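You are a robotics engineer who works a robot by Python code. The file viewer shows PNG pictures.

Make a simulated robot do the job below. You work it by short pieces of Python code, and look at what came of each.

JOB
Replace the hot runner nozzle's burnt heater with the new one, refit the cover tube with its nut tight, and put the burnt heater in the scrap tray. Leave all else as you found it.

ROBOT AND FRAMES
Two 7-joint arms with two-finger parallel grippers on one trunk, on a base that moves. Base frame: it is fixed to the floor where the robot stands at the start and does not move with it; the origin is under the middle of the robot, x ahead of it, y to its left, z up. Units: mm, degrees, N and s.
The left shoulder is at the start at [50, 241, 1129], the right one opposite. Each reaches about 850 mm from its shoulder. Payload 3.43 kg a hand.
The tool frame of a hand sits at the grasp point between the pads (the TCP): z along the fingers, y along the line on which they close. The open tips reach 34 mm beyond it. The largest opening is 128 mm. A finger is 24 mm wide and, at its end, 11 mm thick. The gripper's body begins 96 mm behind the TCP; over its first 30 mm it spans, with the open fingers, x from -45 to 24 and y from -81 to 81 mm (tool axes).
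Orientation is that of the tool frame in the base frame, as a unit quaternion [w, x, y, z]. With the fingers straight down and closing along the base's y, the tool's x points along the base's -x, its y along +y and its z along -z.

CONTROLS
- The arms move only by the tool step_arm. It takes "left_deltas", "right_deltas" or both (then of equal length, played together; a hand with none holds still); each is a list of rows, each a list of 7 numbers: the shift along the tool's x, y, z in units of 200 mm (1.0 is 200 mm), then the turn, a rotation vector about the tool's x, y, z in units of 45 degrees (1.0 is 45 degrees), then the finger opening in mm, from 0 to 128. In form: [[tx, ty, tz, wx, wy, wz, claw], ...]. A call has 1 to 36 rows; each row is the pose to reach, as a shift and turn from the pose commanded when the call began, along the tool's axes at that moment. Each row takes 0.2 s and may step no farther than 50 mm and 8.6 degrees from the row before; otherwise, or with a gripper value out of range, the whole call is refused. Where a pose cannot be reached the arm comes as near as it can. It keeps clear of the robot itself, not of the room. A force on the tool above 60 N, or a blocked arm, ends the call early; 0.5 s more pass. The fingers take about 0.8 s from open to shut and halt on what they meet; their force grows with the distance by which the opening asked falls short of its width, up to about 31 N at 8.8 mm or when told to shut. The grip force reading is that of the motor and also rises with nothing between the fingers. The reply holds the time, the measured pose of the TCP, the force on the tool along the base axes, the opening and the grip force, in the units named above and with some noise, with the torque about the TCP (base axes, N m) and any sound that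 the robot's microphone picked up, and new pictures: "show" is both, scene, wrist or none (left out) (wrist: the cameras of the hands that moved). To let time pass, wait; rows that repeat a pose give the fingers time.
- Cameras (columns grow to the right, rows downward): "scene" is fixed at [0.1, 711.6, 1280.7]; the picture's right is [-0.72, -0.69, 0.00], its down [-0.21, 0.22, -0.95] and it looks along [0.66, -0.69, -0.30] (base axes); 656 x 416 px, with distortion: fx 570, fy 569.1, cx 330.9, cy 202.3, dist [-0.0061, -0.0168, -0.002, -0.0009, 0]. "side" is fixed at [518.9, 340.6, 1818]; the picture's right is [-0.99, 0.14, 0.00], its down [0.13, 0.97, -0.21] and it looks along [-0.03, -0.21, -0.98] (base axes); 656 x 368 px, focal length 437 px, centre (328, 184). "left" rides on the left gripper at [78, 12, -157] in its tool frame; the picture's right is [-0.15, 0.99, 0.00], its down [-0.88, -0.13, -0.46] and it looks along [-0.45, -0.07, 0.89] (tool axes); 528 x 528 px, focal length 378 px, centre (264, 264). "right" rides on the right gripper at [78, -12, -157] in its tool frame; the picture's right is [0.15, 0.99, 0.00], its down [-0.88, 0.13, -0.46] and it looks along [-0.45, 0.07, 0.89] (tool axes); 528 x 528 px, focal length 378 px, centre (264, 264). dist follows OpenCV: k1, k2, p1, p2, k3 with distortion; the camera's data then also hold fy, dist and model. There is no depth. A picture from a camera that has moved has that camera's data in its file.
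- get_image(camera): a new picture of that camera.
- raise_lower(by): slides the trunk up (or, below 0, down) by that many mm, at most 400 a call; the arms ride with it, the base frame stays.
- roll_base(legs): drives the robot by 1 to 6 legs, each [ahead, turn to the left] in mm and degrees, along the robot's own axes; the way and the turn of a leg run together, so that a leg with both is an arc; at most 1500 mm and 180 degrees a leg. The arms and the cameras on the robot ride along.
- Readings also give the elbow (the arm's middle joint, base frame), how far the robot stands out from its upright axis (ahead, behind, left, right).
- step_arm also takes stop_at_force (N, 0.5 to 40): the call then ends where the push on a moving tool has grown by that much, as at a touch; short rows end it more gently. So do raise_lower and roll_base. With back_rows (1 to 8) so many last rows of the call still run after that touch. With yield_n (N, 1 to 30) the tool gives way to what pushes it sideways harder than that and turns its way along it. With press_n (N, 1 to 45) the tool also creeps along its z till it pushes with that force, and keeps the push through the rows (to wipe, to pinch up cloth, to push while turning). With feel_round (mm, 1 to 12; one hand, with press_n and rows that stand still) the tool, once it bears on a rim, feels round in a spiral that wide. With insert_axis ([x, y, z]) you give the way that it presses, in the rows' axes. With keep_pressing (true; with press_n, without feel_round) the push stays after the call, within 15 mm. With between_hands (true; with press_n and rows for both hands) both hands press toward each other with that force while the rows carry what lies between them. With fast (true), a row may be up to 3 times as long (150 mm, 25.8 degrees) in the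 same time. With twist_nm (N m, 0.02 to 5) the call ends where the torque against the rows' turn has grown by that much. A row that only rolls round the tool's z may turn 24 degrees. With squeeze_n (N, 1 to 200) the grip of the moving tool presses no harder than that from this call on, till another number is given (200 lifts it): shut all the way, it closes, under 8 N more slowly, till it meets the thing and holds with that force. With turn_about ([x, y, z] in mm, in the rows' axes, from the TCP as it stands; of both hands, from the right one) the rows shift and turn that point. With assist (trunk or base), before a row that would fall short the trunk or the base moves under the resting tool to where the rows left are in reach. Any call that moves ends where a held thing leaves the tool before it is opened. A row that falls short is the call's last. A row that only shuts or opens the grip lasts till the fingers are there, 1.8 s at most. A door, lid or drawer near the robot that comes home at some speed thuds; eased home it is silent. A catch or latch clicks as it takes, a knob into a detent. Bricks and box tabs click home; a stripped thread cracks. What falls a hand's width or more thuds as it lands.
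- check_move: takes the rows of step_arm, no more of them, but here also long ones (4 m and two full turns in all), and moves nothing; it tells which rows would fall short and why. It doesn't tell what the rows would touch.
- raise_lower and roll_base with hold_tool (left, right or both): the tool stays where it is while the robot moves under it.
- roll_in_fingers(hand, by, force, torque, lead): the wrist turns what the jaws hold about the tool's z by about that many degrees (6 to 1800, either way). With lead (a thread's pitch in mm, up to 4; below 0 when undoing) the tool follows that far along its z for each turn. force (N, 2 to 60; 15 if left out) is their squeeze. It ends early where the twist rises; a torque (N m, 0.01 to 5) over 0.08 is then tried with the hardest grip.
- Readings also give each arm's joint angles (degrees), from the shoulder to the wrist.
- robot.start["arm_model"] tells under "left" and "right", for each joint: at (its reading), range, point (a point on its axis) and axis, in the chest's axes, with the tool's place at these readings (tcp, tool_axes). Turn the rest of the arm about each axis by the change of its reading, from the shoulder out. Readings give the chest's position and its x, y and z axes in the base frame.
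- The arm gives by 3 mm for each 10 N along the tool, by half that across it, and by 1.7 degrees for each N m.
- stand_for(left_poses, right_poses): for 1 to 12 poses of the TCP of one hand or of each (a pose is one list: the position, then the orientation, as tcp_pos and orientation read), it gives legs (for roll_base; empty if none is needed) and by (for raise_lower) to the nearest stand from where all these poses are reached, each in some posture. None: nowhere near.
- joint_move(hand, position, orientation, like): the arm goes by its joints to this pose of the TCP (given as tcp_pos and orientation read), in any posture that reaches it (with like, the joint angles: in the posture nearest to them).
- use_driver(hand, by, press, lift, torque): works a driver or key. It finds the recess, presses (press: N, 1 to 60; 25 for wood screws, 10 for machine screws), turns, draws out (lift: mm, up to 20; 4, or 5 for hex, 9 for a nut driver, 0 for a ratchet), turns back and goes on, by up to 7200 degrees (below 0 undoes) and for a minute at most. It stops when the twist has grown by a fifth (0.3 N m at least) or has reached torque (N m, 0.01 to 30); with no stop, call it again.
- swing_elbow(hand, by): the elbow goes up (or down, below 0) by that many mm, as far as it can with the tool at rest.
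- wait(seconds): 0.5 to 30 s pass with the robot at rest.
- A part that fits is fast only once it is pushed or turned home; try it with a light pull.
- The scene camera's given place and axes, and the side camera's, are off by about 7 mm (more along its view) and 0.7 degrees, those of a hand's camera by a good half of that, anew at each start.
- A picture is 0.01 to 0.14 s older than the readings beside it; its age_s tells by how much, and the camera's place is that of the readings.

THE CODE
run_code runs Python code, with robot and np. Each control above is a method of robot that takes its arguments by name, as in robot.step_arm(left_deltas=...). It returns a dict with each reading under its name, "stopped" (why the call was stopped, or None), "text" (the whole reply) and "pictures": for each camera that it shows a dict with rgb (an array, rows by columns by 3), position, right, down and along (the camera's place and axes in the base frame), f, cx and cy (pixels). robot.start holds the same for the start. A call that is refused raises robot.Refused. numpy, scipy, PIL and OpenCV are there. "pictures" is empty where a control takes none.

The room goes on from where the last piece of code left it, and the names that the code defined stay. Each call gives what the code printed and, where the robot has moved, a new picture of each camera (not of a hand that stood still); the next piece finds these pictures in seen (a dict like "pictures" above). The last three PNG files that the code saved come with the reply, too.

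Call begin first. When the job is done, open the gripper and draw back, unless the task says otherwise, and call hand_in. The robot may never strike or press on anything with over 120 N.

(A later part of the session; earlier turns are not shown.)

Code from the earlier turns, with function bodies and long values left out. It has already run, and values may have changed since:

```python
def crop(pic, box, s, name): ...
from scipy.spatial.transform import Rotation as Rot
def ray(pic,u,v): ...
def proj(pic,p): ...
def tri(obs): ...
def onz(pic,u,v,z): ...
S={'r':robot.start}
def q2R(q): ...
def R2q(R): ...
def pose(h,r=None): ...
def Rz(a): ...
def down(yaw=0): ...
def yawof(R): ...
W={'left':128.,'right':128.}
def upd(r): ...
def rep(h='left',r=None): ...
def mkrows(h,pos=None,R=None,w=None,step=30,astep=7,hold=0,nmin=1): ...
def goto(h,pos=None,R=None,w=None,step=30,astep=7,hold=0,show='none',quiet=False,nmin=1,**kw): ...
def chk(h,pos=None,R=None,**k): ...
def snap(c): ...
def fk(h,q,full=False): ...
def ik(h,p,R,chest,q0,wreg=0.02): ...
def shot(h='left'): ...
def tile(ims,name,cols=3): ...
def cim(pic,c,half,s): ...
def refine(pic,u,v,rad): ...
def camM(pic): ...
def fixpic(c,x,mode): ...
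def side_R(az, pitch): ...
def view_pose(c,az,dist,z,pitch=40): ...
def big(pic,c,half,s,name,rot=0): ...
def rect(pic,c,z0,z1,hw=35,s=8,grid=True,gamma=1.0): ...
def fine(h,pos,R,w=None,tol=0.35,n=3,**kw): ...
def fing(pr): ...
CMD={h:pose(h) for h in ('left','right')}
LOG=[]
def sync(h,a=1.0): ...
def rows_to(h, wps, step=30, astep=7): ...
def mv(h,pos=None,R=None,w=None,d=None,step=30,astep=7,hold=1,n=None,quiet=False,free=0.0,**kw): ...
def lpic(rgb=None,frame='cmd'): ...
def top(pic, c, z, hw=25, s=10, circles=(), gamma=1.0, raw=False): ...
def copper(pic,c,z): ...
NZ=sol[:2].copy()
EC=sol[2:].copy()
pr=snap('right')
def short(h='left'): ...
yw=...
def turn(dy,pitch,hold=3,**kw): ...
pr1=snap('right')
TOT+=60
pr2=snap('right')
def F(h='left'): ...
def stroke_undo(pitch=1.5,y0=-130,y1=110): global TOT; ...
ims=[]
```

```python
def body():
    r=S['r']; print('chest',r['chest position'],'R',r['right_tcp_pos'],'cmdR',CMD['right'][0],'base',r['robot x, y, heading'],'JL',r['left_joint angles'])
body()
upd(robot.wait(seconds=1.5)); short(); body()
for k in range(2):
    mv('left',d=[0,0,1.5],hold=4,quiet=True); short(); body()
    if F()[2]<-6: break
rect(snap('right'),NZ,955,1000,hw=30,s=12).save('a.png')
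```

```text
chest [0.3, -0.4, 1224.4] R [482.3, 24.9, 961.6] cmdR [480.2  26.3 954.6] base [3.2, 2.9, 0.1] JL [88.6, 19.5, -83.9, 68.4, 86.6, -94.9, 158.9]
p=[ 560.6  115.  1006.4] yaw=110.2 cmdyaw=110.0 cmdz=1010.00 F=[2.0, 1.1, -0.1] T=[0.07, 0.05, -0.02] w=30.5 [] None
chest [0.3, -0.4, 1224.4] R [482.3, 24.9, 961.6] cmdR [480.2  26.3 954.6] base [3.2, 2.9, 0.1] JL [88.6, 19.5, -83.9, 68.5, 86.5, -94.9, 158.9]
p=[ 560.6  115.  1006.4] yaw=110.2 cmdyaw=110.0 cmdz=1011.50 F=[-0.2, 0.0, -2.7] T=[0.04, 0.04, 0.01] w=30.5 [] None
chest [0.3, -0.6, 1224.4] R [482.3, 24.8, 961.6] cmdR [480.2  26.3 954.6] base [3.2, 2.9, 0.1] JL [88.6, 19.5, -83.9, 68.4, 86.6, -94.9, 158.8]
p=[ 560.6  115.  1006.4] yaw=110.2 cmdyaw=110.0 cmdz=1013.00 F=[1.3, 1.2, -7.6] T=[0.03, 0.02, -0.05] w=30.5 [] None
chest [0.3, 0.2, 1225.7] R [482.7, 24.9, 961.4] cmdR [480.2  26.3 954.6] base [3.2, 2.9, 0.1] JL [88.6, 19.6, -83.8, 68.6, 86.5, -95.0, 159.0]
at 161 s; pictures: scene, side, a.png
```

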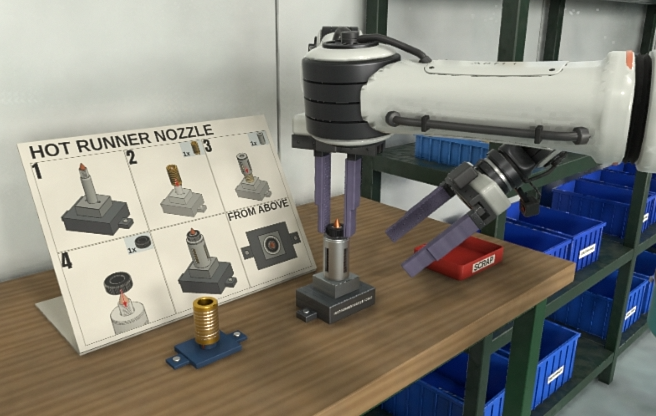

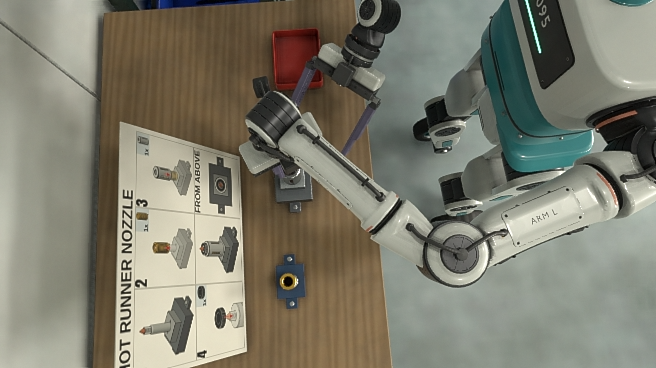

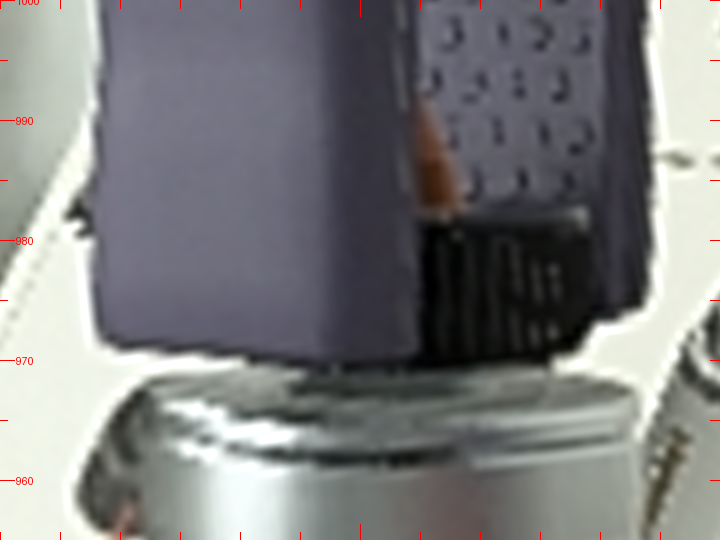

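```python
mv('left',d=[0,0,-2.5],hold=2,quiet=True); short()
mv('left',w=44,hold=2,quiet=True); short()
def syncz(h='left'):
    p,R=CMD[h]; p=p.copy(); p[2]=pose(h)[0][2]; CMD[h]=(p,R)
syncz(); turn(-240,0,hold=1); body()
def pulltest():
    z0=pose('left')[0][2]; tot=0
    for k in range(6):
        mv('left',d=[0,0,1.5],hold=3,quiet=True); tot+=1.5
        if F()[2]<-4: short(); mv('left',d=[0,0,F()[2]*0.3],hold=1,quiet=True); return False
        if pose('left')[0][2]-z0>3: short(); return True
    short(); return True
def stroke_undo(pitch=1.5,y0=-130,y1=110):
    global TOT
    syncz(); mv('left',[*NZ,1004.7+TOT/360*pitch],hold=1,quiet=True)
    mv('left',w=0,hold=3,quiet=True); short()
    turn(y1-y0,pitch); TOT+=y1-y0
    if pulltest(): print('maybe free',TOT); return True
    mv('left',w=44,quiet=True)
    turn(y0-y1,0,hold=1); print('TOT',TOT); body()
    return False
ims=[rect(snap('right'),NZ,955,1000,hw=30,s=12)]
for k in range(3):
    fr=stroke_undo()
    ims.append(rect(snap('right'),NZ,955,1000,hw=30,s=12))
    if fr: break
tile(ims,'a.png',2)
```

```text
p=[ 560.6  114.9 1006.4] yaw=110.2 cmdyaw=110.0 cmdz=1010.50 F=[-0.5, 3.6, -3.7] T=[0.05, 0.03, 0.03] w=30.5 [] None
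p=[ 561.2  115.9 1009.3] yaw=110.2 cmdyaw=110.0 cmdz=1010.50 F=[-0.4, -0.2, -1.1] T=[0.02, -0.01, -0.01] w=43.7 [] None
p=[ 560.6  115.8 1009.5] yaw=-129.7 cmdyaw=-130.0 cmdz=1009.30 F=[0.0, 0.0, 0.0] T=[-0.01, 0.0, -0.01] w=43.7 [] None
chest [-0.3, 0.2, 1232.0] R [482.0, 24.9, 961.6] cmdR [480.2  26.3 954.6] base [3.2, 2.9, 0.1] JL [88.5, 19.7, -84.7, 68.6, 87.0, -93.9, -81.2]
p=[ 561.9  115.5 1007.8] yaw=-129.7 cmdyaw=-130.0 cmdz=1007.70 F=[0.9, -0.6, -0.2] T=[-0.01, 0.0, 0.01] w=30.7 [] None
p=[ 561.1  115.4 1009. ] yaw=110.3 cmdyaw=110.0 cmdz=1008.70 F=[0.4, 1.1, -0.4] T=[-0.02, 0.02, -0.02] w=30.7 [] None
p=[ 561.2  115.4 1009.1] yaw=110.0 cmdyaw=110.0 cmdz=1013.20 F=[-1.3, 0.3, -6.1] T=[0.0, 0.0, 0.02] w=30.7 [] None
p=[ 562.6  115.1 1012.2] yaw=-129.9 cmdyaw=-130.0 cmdz=1011.37 F=[-0.4, 0.1, -0.2] T=[0.0, 0.04, -0.03] w=43.8 [] None
TOT 960
chest [-0.6, 0.5, 1229.7] R [481.3, 25.7, 961.8] cmdR [480.2  26.3 954.6] base [3.2, 2.9, 0.1] JL [87.9, 19.4, -82.5, 68.2, 85.7, -95.7, -81.4]
p=[ 561.5  114.7 1008.4] yaw=-129.9 cmdyaw=-130.0 cmdz=1008.70 F=[2.3, -3.5, 0.1] T=[0.03, -0.01, -0.05] w=30.6 [] None
p=[ 561.4  114.8 1008.6] yaw=110.3 cmdyaw=110.0 cmdz=1009.70 F=[-0.9, -0.3, -1.6] T=[-0.01, 0.02, -0.02] w=30.6 [] None
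p=[ 562.   115.6 1011.9] yaw=110.3 cmdyaw=110.0 cmdz=1012.70 F=[0.6, 0.6, -0.8] T=[0.06, -0.02, -0.01] w=30.6 [] None
maybe free 1200
at 210 s; pictures: scene, left, side, a.png
```

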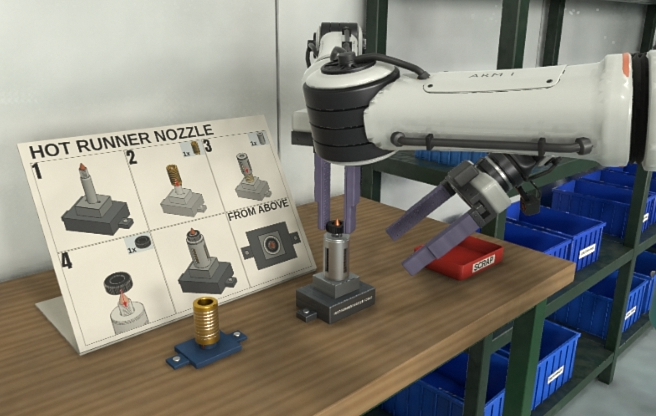

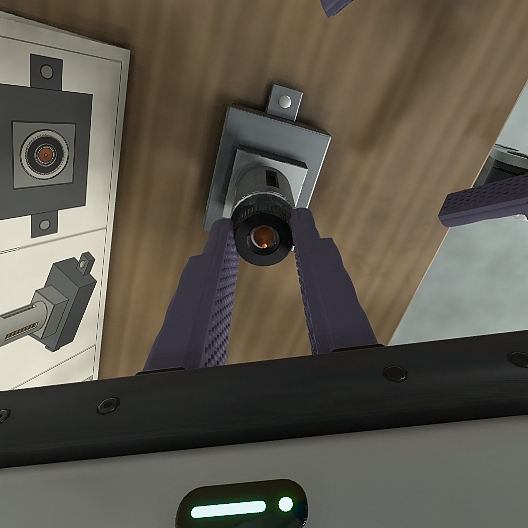

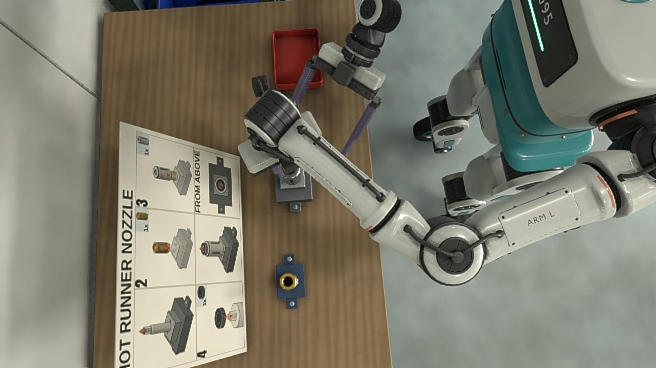

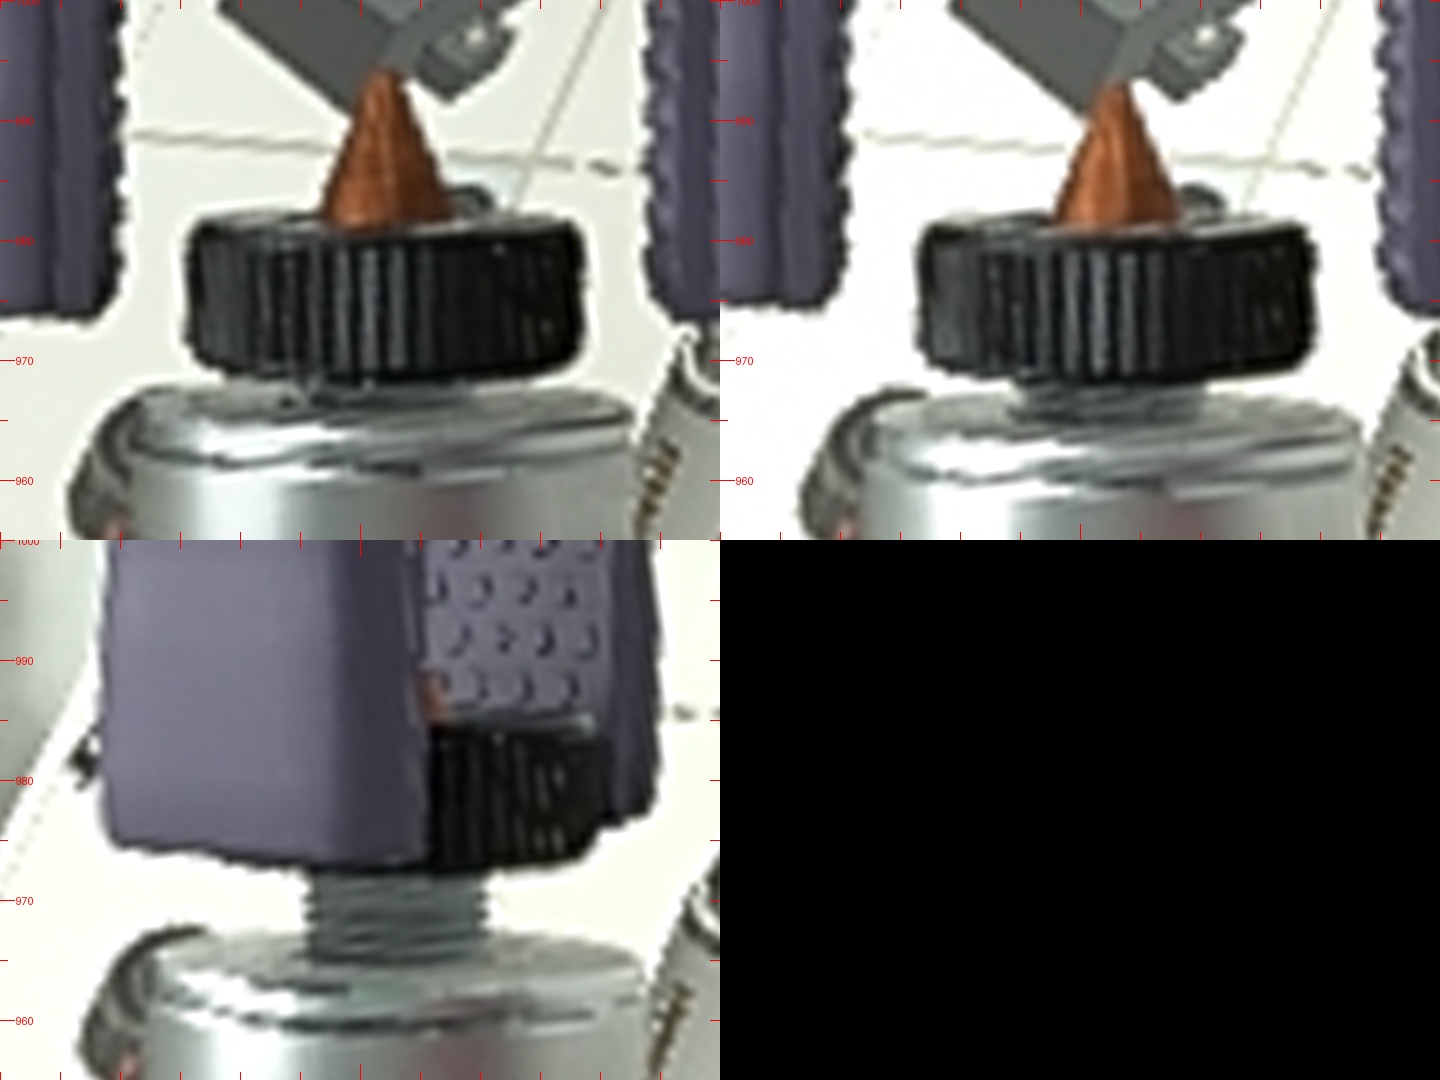

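```python
r=mv('left',d=[0,0,30],step=5,stop_at_force=6)
pr=snap('right'); a=rect(pr,NZ,940,1010,hw=35,s=10)
if not r['stopped']:
    mv('left',d=[0,0,20],R=down(0),quiet=True)
    pic=lpic(frame='tool'); 
    NUT=np.array([485,225.])
    mv('left',[*NUT,1062],quiet=True)
    mv('left',[*NUT,905],hold=2); body()
    tile([a,cim(pic,(264,245),70,5)],'a.png',2)
```

```text
t=211.3 left p=[ 561.8  115.3 1043.2] yaw=110.3 z=[-0.003, -0.0, -1.0] F=[-0.2, -0.4, 0.1] T=[0.01, 0.04, -0.03] w=30.6 g=30.9 J=[86.2, 18.1, -73.6, 67.4, 80.7, -102.8, 157.9] stop=None
    ["left joints allow a turn about the tool's z of: [330.0, -10.0]"]
t=218.0 left p=[484.2 224.3 904.8] yaw=0.2 z=[-0.0, 0.002, -1.0] F=[-0.2, -0.2, -1.3] T=[0.0, 0.03, -0.01] w=30.6 g=31.2 J=[71.8, 43.6, -80.7, 94.4, 76.6, -87.5, 50.2] stop=None
    ["left joints allow a turn about the tool's z of: [220.0, -120.0]"]
chest [0.5, -0.2, 1230.8] R [481.5, 25.5, 962.3] cmdR [480.2  26.3 954.6] base [3.2, 2.9, 0.1] JL [71.8, 43.6, -80.7, 94.4, 76.6, -87.5, 50.2]
at 218 s; pictures: scene, left, side, a.png
```

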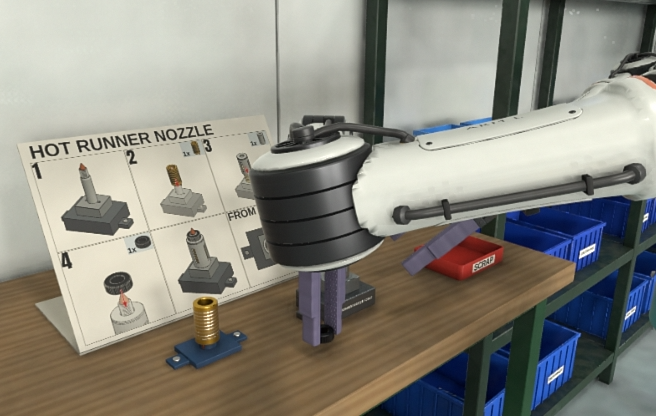

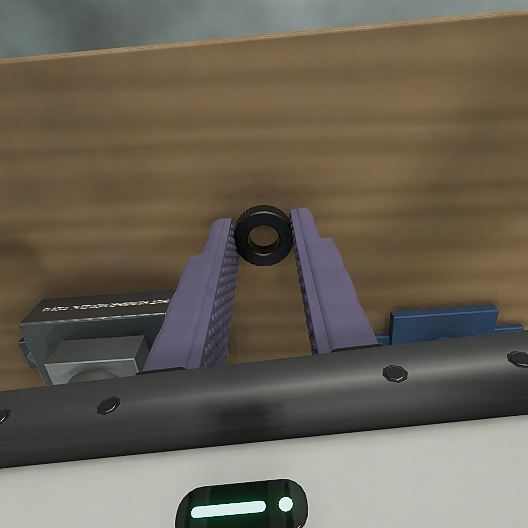

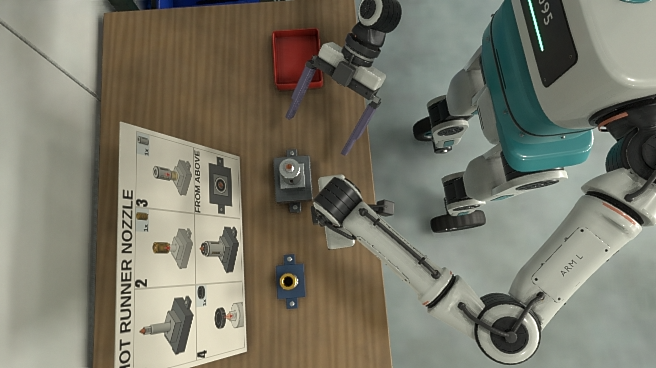

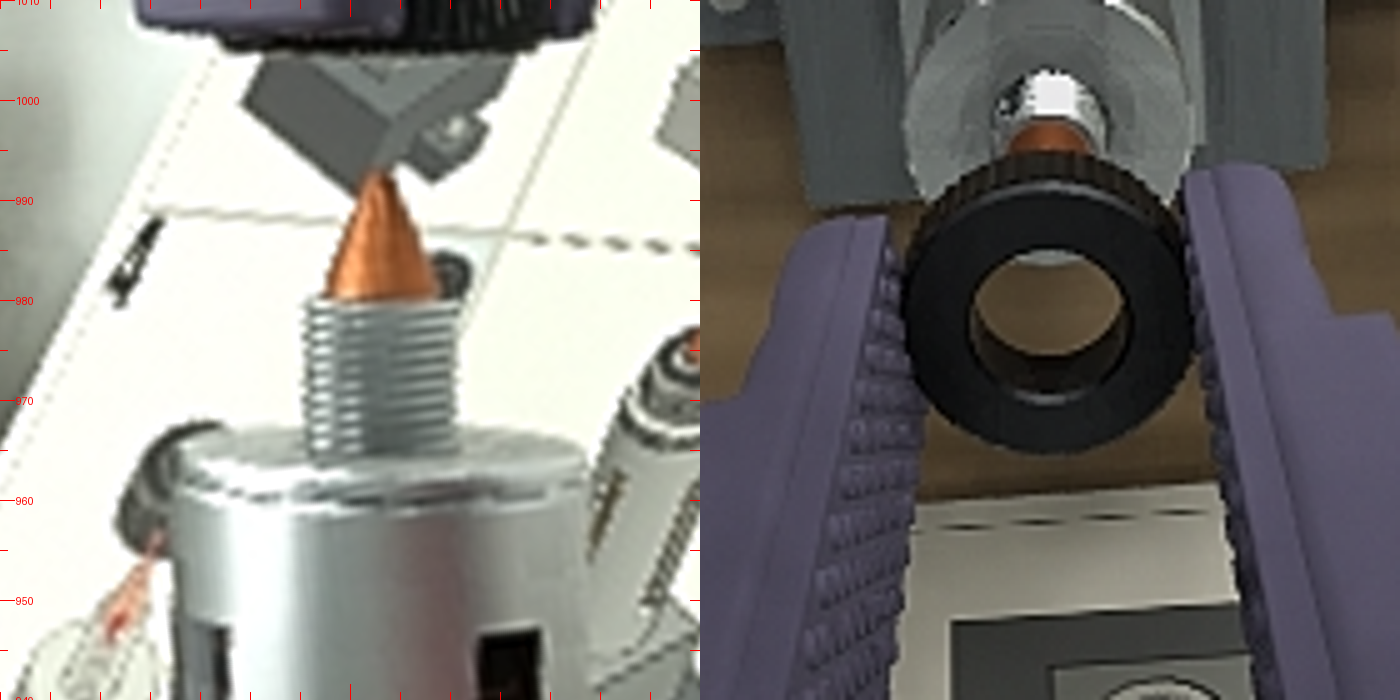

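```python
NUTREF=pic
NUT=np.array([475,235.])
mv('left',[*NUT,892],quiet=True)
r=mv('left',d=[0,0,-20],step=1.0,stop_at_force=3)
ZNUT=pose('left')[0][2]; print(ZNUT)
```

```text
t=221.1 left p=[473.9 234.3 885.5] yaw=0.2 z=[-0.0, 0.002, -1.0] F=[0.8, -0.7, 0.7] T=[0.0, 0.0, 0.02] w=30.6 g=30.6 J=[69.3, 45.8, -81.3, 96.0, 75.0, -85.2, 50.0] stop=stopped in row 10 (left hand): the force on the tool changed by as much as was asked; the commanded pose now lies on the row's line, as far along as the tool got
    ["left joints allow a turn about the tool's z of: [220.0, -120.0]", "stopped in row 10 (left hand): the force on the tool changed by as much as was asked; the commanded pose now lies on the row's line, as far along as the tool got"]
885.5
at 221 s; pictures: scene, left, side
```

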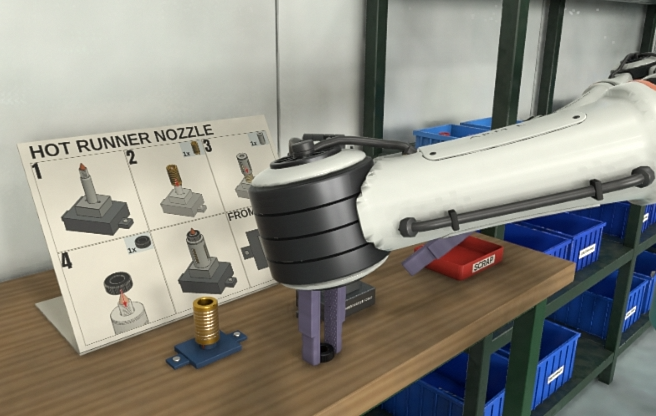

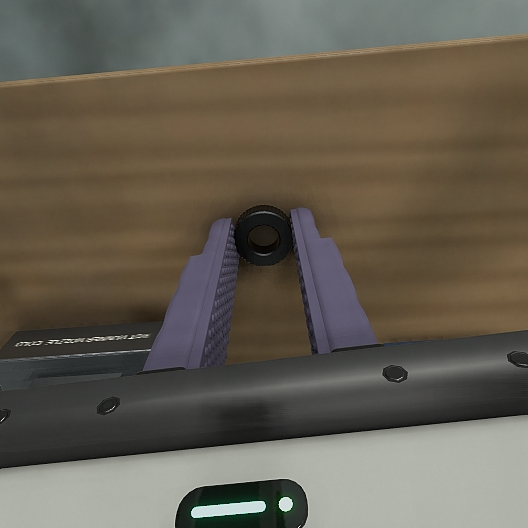

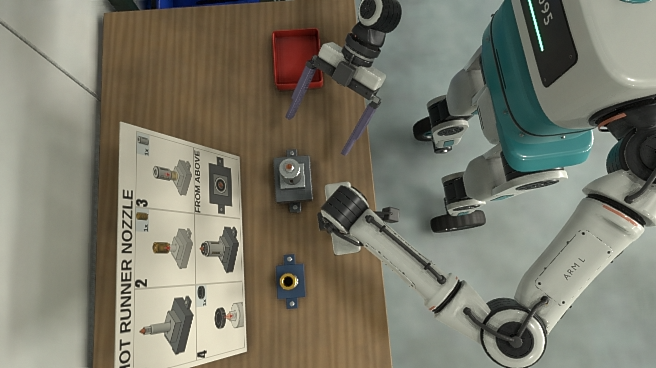

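```python
CMD['left']=(np.r_[NUT,885.5],down(0))
def mv(h,pos=None,R=None,w=None,d=None,step=30,astep=7,hold=1,n=None,quiet=False,**kw):
    p0,R0=CMD[h]
    pos=p0.copy() if pos is None else np.array(pos,float)
    if d is not None: pos=pos+np.array(d,float)
    R=R0 if R is None else R
    if w is None: w=W[h]
    assert np.degrees(Rot.from_matrix(R0.T@R).magnitude())<175
    rows=rows_to(h,[(pos,R,w,n)],step,astep); rows+=[rows[-1]]*hold
    assert len(rows)<=36,len(rows)
    r=upd(robot.step_arm(**{h+'_deltas':rows},show='none',**kw)); W[h]=w
    sh='out of reach' in r['text']
    if sh or 'press_n' in kw or 'yield_n' in kw: sync(h)
    elif r['stopped']:
        p,Rm=pose(h); rv=Rot.from_matrix(R0.T@R).as_rotvec(); dd=pos-p0
        if np.linalg.norm(rv)>np.radians(3): t=Rot.from_matrix(R0.T@Rm).as_rotvec()@rv/(rv@rv)
        elif np.linalg.norm(dd)>0: t=(p-p0)@dd/(dd@dd)
        else: t=0
        CMD[h]=(p0+t*dd,R0@Rot.from_rotvec(t*rv).as_matrix())
    else:
        CMD[h]=(pos,R)
        p,Rm=pose(h); LOG.append((h,p-pos,np.degrees(Rot.from_matrix(Rm@R.T).as_rotvec())))
    if not quiet or r['stopped'] or sh: short(h)
    return r
mv('left',d=[0,0,-1],hold=4)
```

```text
p=[473.8 235.1 886.8] yaw=0.2 cmdyaw=0.0 cmdz=884.50 F=[0.1, 0.9, -0.6] T=[-0.01, -0.01, 0.0] w=30.6 [] None
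at 223 s; pictures: scene, side
```

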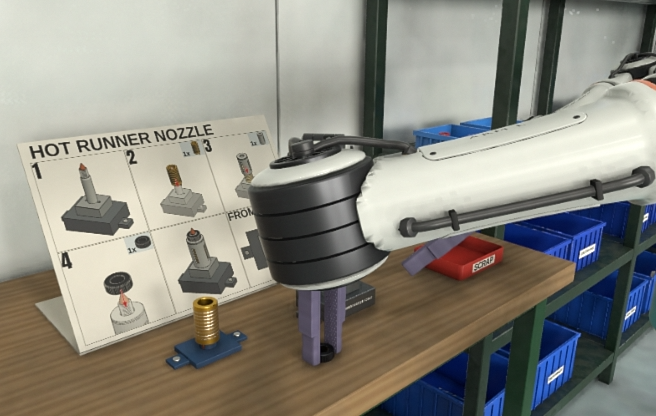

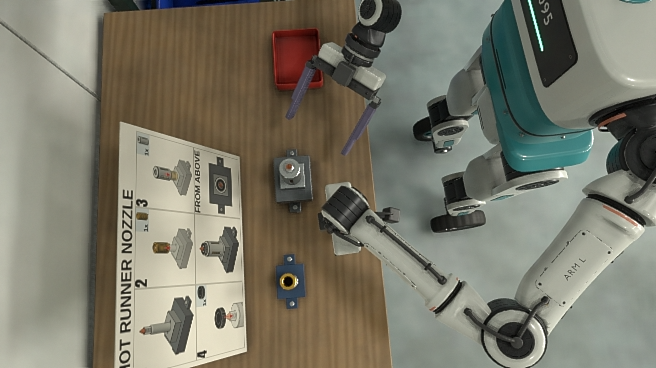

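```python
def creep(h,d,fmax=3,nmax=10,axis=2,verbose=True):
    for k in range(nmax):
        mv(h,d=d,hold=3,quiet=True)
        if verbose: short(h); 
        if abs(F(h)[axis])>fmax: return True
    return False
body()
print(creep('left',[0,0,-1],3,8)); body()
```

```text
chest [0.6, -0.2, 1230.8] R [481.5, 25.6, 962.2] cmdR [480.2  26.3 954.6] base [3.2, 2.9, 0.1] JL [69.3, 46.0, -81.3, 96.2, 75.1, -85.3, 50.0]
p=[475.  234.6 885.5] yaw=0.2 cmdyaw=0.0 cmdz=883.50 F=[-1.4, 0.9, -0.3] T=[0.0, 0.01, 0.04] w=30.6 [] None
p=[475.  235.1 885.8] yaw=0.2 cmdyaw=0.0 cmdz=882.50 F=[-0.2, 1.9, 2.4] T=[-0.02, 0.0, 0.01] w=30.6 [] None
p=[475.  235.2 885.8] yaw=0.2 cmdyaw=0.0 cmdz=881.50 F=[1.4, -0.5, 4.2] T=[-0.04, 0.01, 0.0] w=30.6 [] None
True
chest [0.3, -0.4, 1230.8] R [481.3, 25.4, 962.2] cmdR [480.2  26.3 954.6] base [3.2, 2.9, 0.1] JL [69.2, 45.9, -81.2, 96.0, 74.9, -85.1, 49.9]
at 226 s; pictures: scene, side
```

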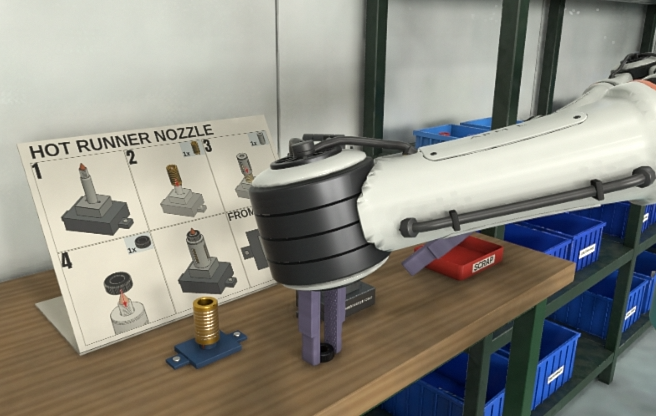

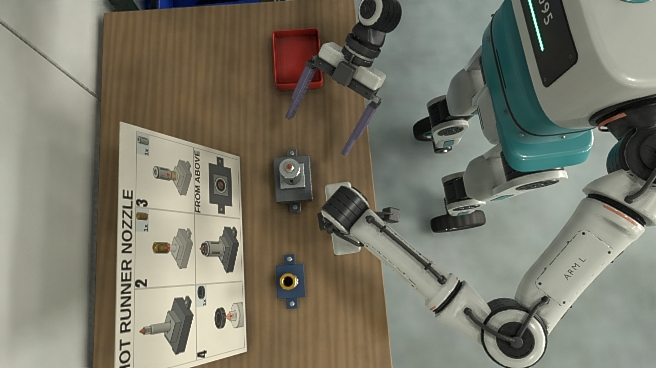

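```python
mv('left',d=[0,0,1],quiet=True)
mv('left',w=55,hold=2); syncz()
mv('left',d=[0,0,40],hold=2); pic=lpic(); a=top(pic,NUT,860,30,10,(8.5,16))
mv('left',[*NUT,1060],quiet=True)
mv('left',[*NZ,1060],down(50),w=60,quiet=True)
mv('left',[*NZ,1010],hold=2); body(); pic=lpic()
print(copper(pic,NZ,982)[0]-Rz(50)[:2,:2]@EC)
tile([a,top(pic,NZ,964,30,10,(8,20)),rect(snap('right'),NZ,940,1000,hw=45,s=7)],'a.png',3)
```

```text
p=[474.3 235.3 885. ] yaw=0.2 cmdyaw=0.0 cmdz=882.50 F=[-0.3, 0.4, 0.1] T=[0.0, 0.05, -0.01] w=55.5 [] None
p=[473.5 235.3 923.5] yaw=0.2 cmdyaw=0.0 cmdz=925.00 F=[0.0, 0.2, 0.2] T=[0.01, 0.02, 0.01] w=55.5 [] None
p=[ 562.3  113.6 1009.9] yaw=50.1 cmdyaw=50.0 cmdz=1010.00 F=[0.1, -0.6, -1.1] T=[0.01, -0.01, 0.02] w=60.5 [] None
chest [-0.3, -0.3, 1232.7] R [481.5, 25.5, 962.2] cmdR [480.2  26.3 954.6] base [3.2, 2.9, 0.1] JL [83.8, 18.8, -76.3, 68.4, 80.0, -98.4, 98.2]
[560.35 116.11]
at 233 s; pictures: scene, left, side, a.png
```

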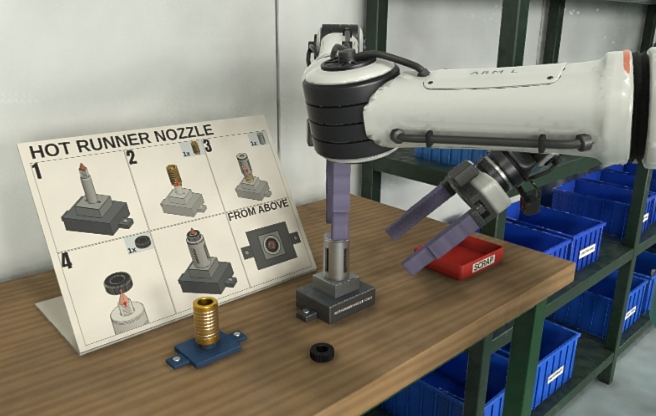

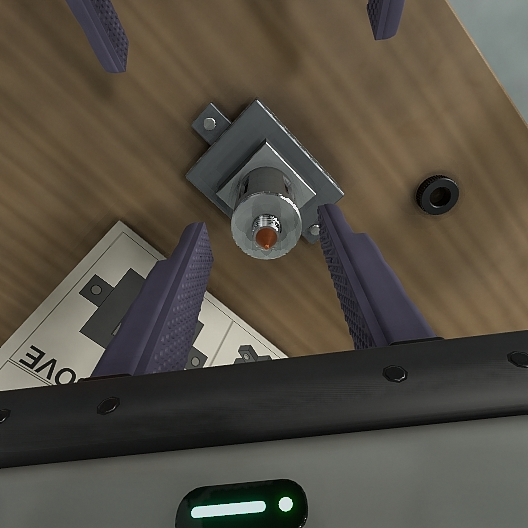

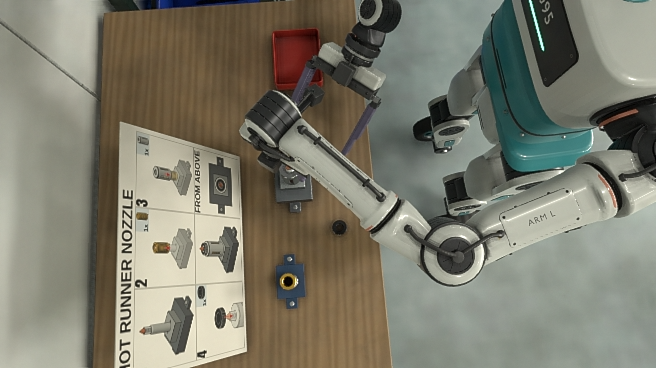

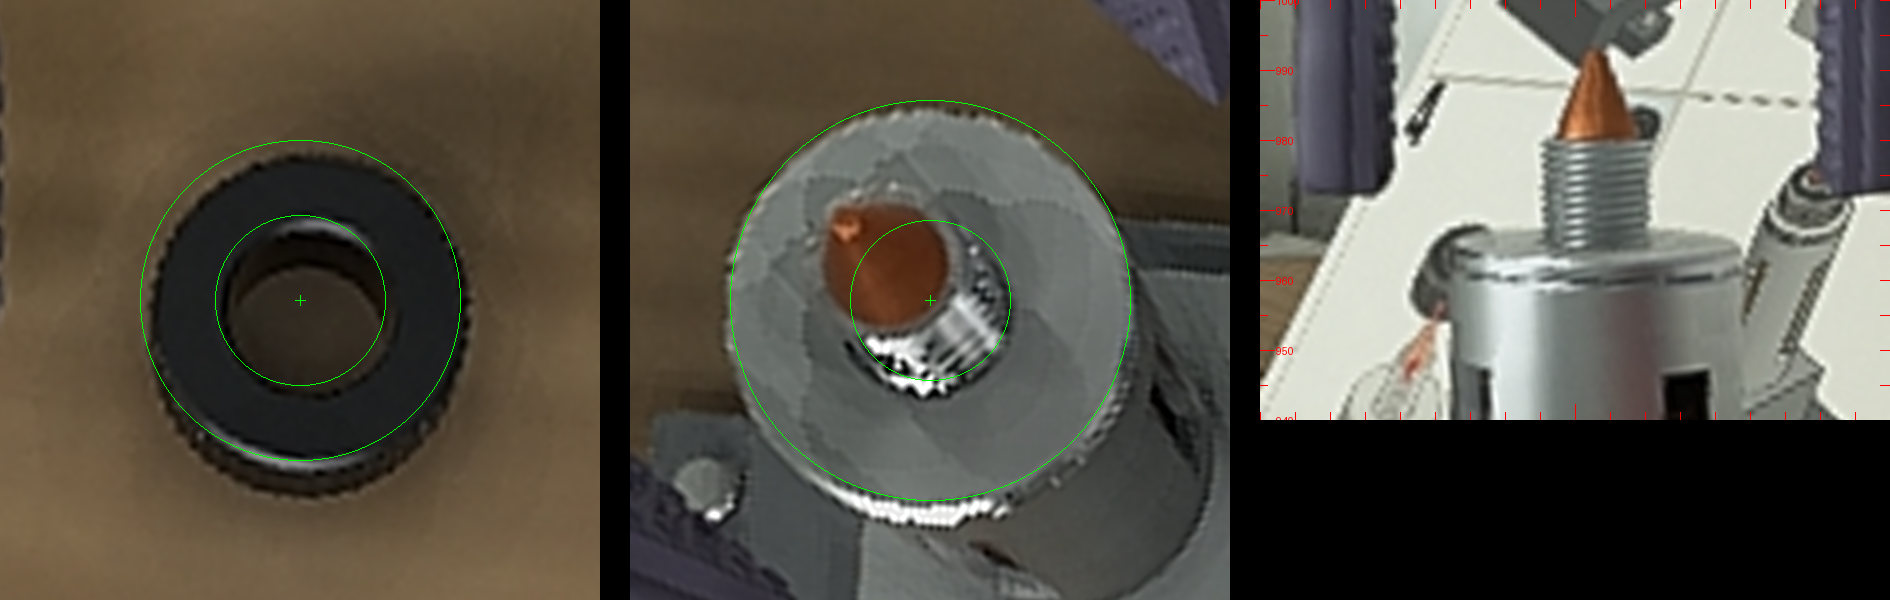

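```python
def recentre(verbose=True):
    # shift the tracked frame so that the nozzle (seen by the left camera, TCP near z 1010) lies at NZ
    pic=lpic(); yw=yawof(CMD['left'][1])
    e=copper(pic,NZ,982)[0]-Rz(yw)[:2,:2]@EC
    p,R=CMD['left']; p=p.copy(); p[:2]+=NZ-e; CMD['left']=(p,R)
    if verbose: print('recentre by',NZ-e)
recentre()
mv('left',[*NZ,1010],hold=2,quiet=True); recentre()
mv('left',[*NZ,972],hold=2,step=10)
mv('left',w=0,hold=3)
TUBEREF=lpic(); pr0=snap('right')
r=mv('left',d=[0,0,20],step=2,stop_at_force=8,hold=2)
tile([rect(pr0,NZ,885,1000,hw=40,s=7),rect(snap('right'),NZ,885,1000,hw=40,s=7)],'a.png',2)
```

```text
recentre by [ 1.48 -0.85]
recentre by [-0.7  -0.14]
p=[560.7 115.2 972.4] yaw=50.1 cmdyaw=50.0 cmdz=972.00 F=[-0.2, -0.2, 0.3] T=[0.05, -0.01, 0.02] w=60.5 [] None
p=[560.9 115.2 972.4] yaw=50.1 cmdyaw=50.0 cmdz=972.00 F=[0.0, -1.0, 0.9] T=[0.01, 0.02, 0.02] w=40.4 [] None
p=[560.1 115.4 991.3] yaw=50.2 cmdyaw=50.0 cmdz=992.00 F=[0.2, 0.7, -1.8] T=[-0.03, -0.07, -0.01] w=40.4 [] None
at 239 s; pictures: scene, left, side, a.png
```

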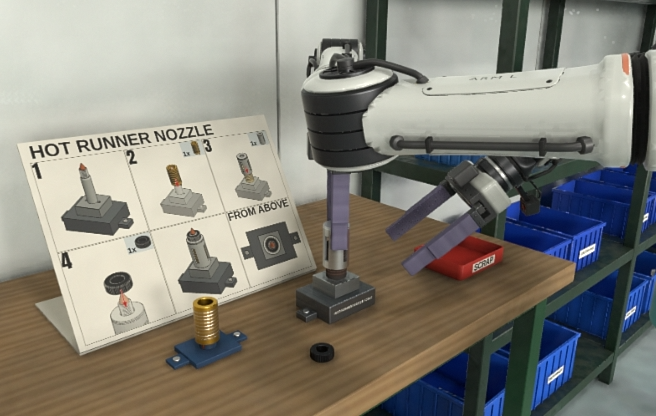

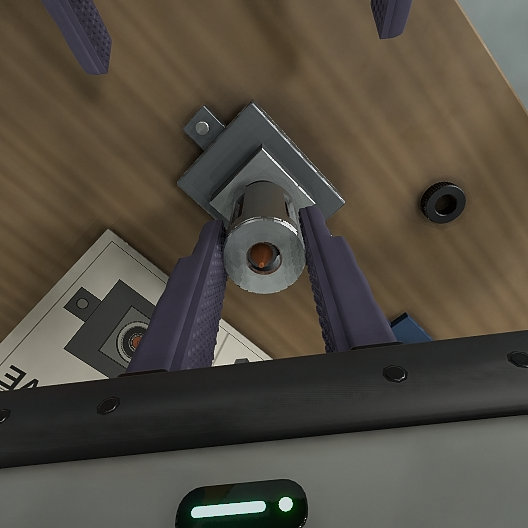

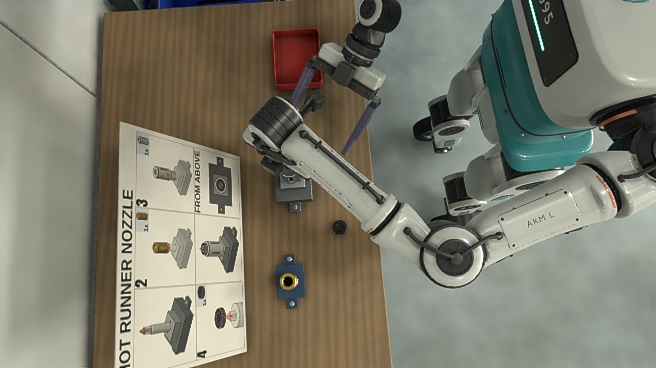

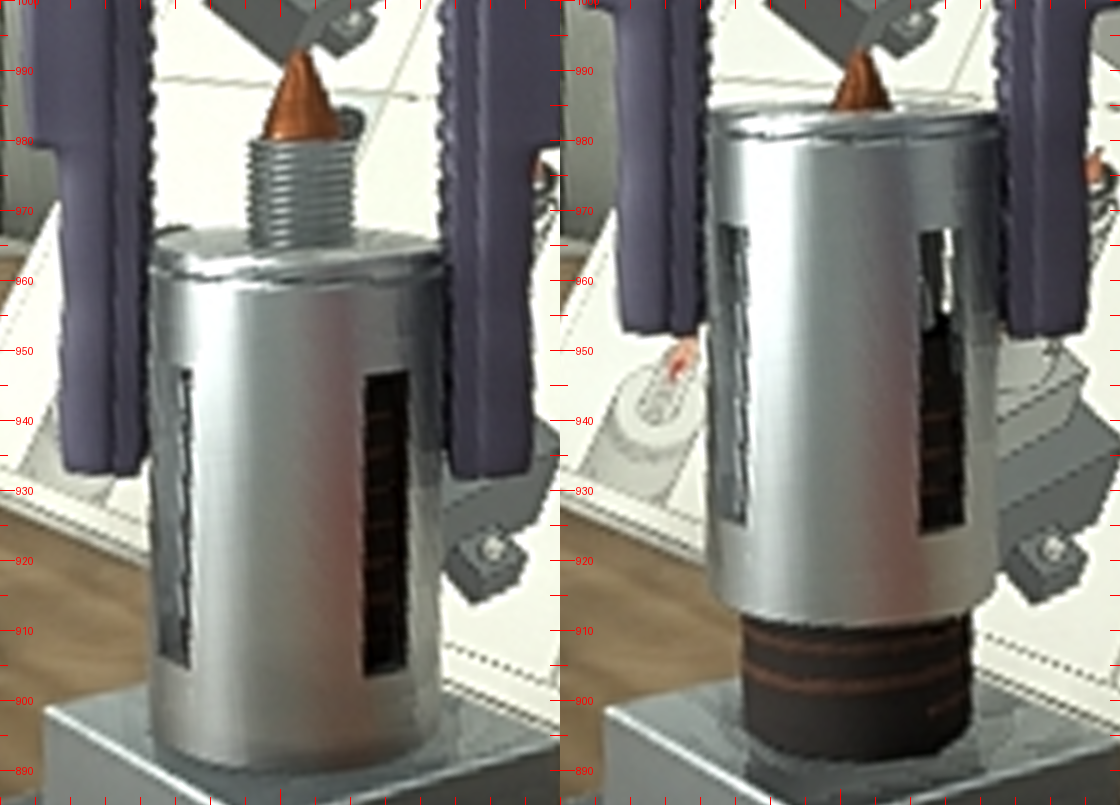

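```python
r=mv('left',d=[0,0,92],step=4,stop_at_force=8,hold=2)
assert not r['stopped']
pr=snap('right'); rect(pr,NZ,885,1015,hw=40,s=8).save('a.png')
TUBE=np.array([480,345.])
mv('left',[*TUBE,1084],quiet=True)
mv('left',[*TUBE,935],quiet=True,hold=2)
r=mv('left',d=[0,0,-25],step=1.0,stop_at_force=3)
print(creep('left',[0,0,-1],2,6)); body()
```

```text
p=[ 560.3  116.1 1084.1] yaw=50.1 cmdyaw=50.0 cmdz=1084.00 F=[-0.2, -0.4, -1.0] T=[0.01, -0.01, 0.02] w=40.4 [] None
p=[478.4 346.4 920.7] yaw=50.1 cmdyaw=50.0 cmdz=920.70 F=[-0.6, -0.2, -2.7] T=[0.0, 0.03, -0.01] w=40.4 ["stopped in row 18 (left hand): the force on the tool changed by as much as was asked; the commanded pose now lies on the row's line, as far along as the tool got"] stopped in row 18 (left hand): the force on the tool changed by as much as was asked; the commanded pose now lies on the row's line, as far along as the tool got
p=[478.2 345.1 921.7] yaw=50.2 cmdyaw=50.0 cmdz=919.70 F=[0.3, -0.6, -1.4] T=[-0.02, 0.03, 0.02] w=40.4 [] None
p=[478.2 345.1 921.7] yaw=50.2 cmdyaw=50.0 cmdz=918.70 F=[0.2, 1.0, 0.0] T=[-0.04, -0.05, -0.02] w=40.4 [] None
p=[478.1 345.1 921.6] yaw=50.2 cmdyaw=50.0 cmdz=917.70 F=[-1.2, 0.8, 3.6] T=[0.02, 0.02, 0.02] w=40.4 [] None
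True
chest [0.5, -0.8, 1231.3] R [481.3, 25.5, 962.2] cmdR [480.2  26.3 954.6] base [3.2, 2.9, 0.1] JL [73.3, 59.1, -81.0, 93.5, 81.1, -85.1, 84.2]
at 255 s; pictures: scene, left, side, a.png
```

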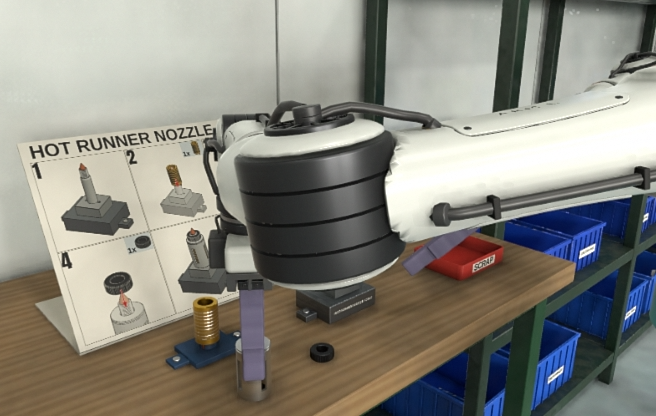

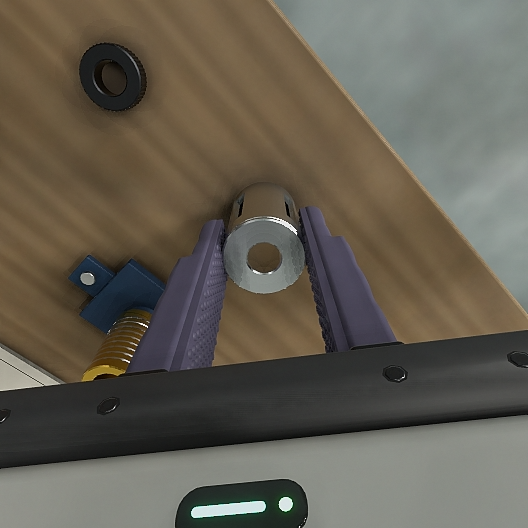

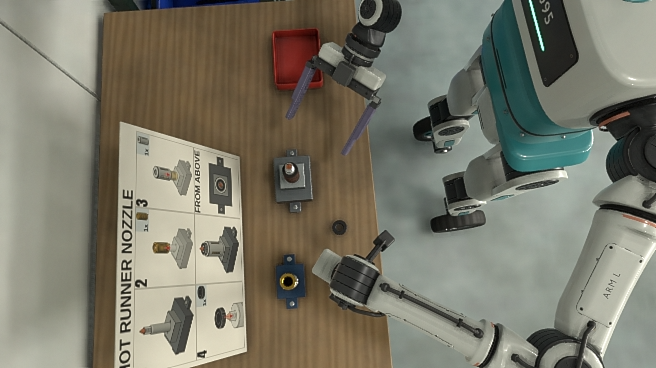

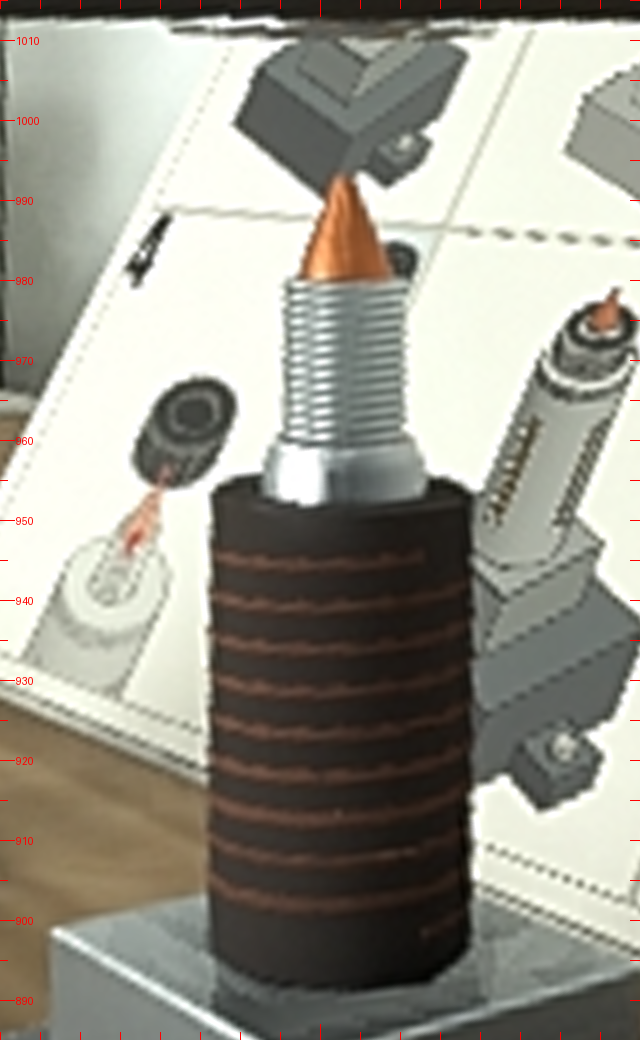

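```python
mv('left',d=[0,0,1],quiet=True)
mv('left',w=62,hold=2); syncz()
mv('left',d=[0,0,50],hold=2,step=15); pic=lpic(); a=top(pic,TUBE,914.5,30,10,(8.5,20.5))
mv('left',[*TUBE,1060],quiet=True)
mv('left',[*NZ,1060],down(50),w=54,quiet=True)
mv('left',[*NZ,1010],hold=2); recentre()
mv('left',[*NZ,1010],hold=2,quiet=True); recentre()
mv('left',[*NZ,964],hold=2,step=10)
mv('left',w=0,hold=3)
OLDREF=lpic(); pr0=snap('right')
r=mv('left',d=[0,0,14],step=1,stop_at_force=15,hold=2)
pr=snap('right')
tile([a,rect(pr0,NZ,885,1000,hw=40,s=7),rect(pr,NZ,885,1000,hw=40,s=7)],'a.png',3)
```

```text
p=[479.7 346.4 924. ] yaw=50.2 cmdyaw=50.0 cmdz=918.70 F=[-0.7, 0.6, 0.2] T=[0.0, 0.02, 0.01] w=62.4 [] None
p=[479.2 345.6 968.8] yaw=50.2 cmdyaw=50.0 cmdz=974.00 F=[0.6, 0.4, -0.4] T=[-0.01, -0.03, 0.02] w=62.4 [] None
p=[ 560.3  115.9 1006.2] yaw=50.2 cmdyaw=50.0 cmdz=1010.00 F=[0.0, 0.7, -0.5] T=[0.02, -0.01, 0.01] w=54.3 [] None
recentre by [-3.24 -0.82]
recentre by [ 0.42 -0.61]
p=[562.9 115.8 960.7] yaw=50.2 cmdyaw=50.0 cmdz=964.00 F=[0.8, 0.4, 0.3] T=[0.02, -0.01, 0.01] w=54.3 [] None
p=[562.5 116.1 960.6] yaw=50.2 cmdyaw=50.0 cmdz=964.00 F=[0.3, -0.1, 1.1] T=[0.0, -0.05, 0.01] w=31.6 [] None
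p=[562.6 117.7 971.9] yaw=50.1 cmdyaw=50.0 cmdz=978.00 F=[-2.0, -1.9, -4.0] T=[0.01, 0.03, 0.0] w=31.6 [] None
at 272 s; pictures: scene, right, left, side, a.png
```

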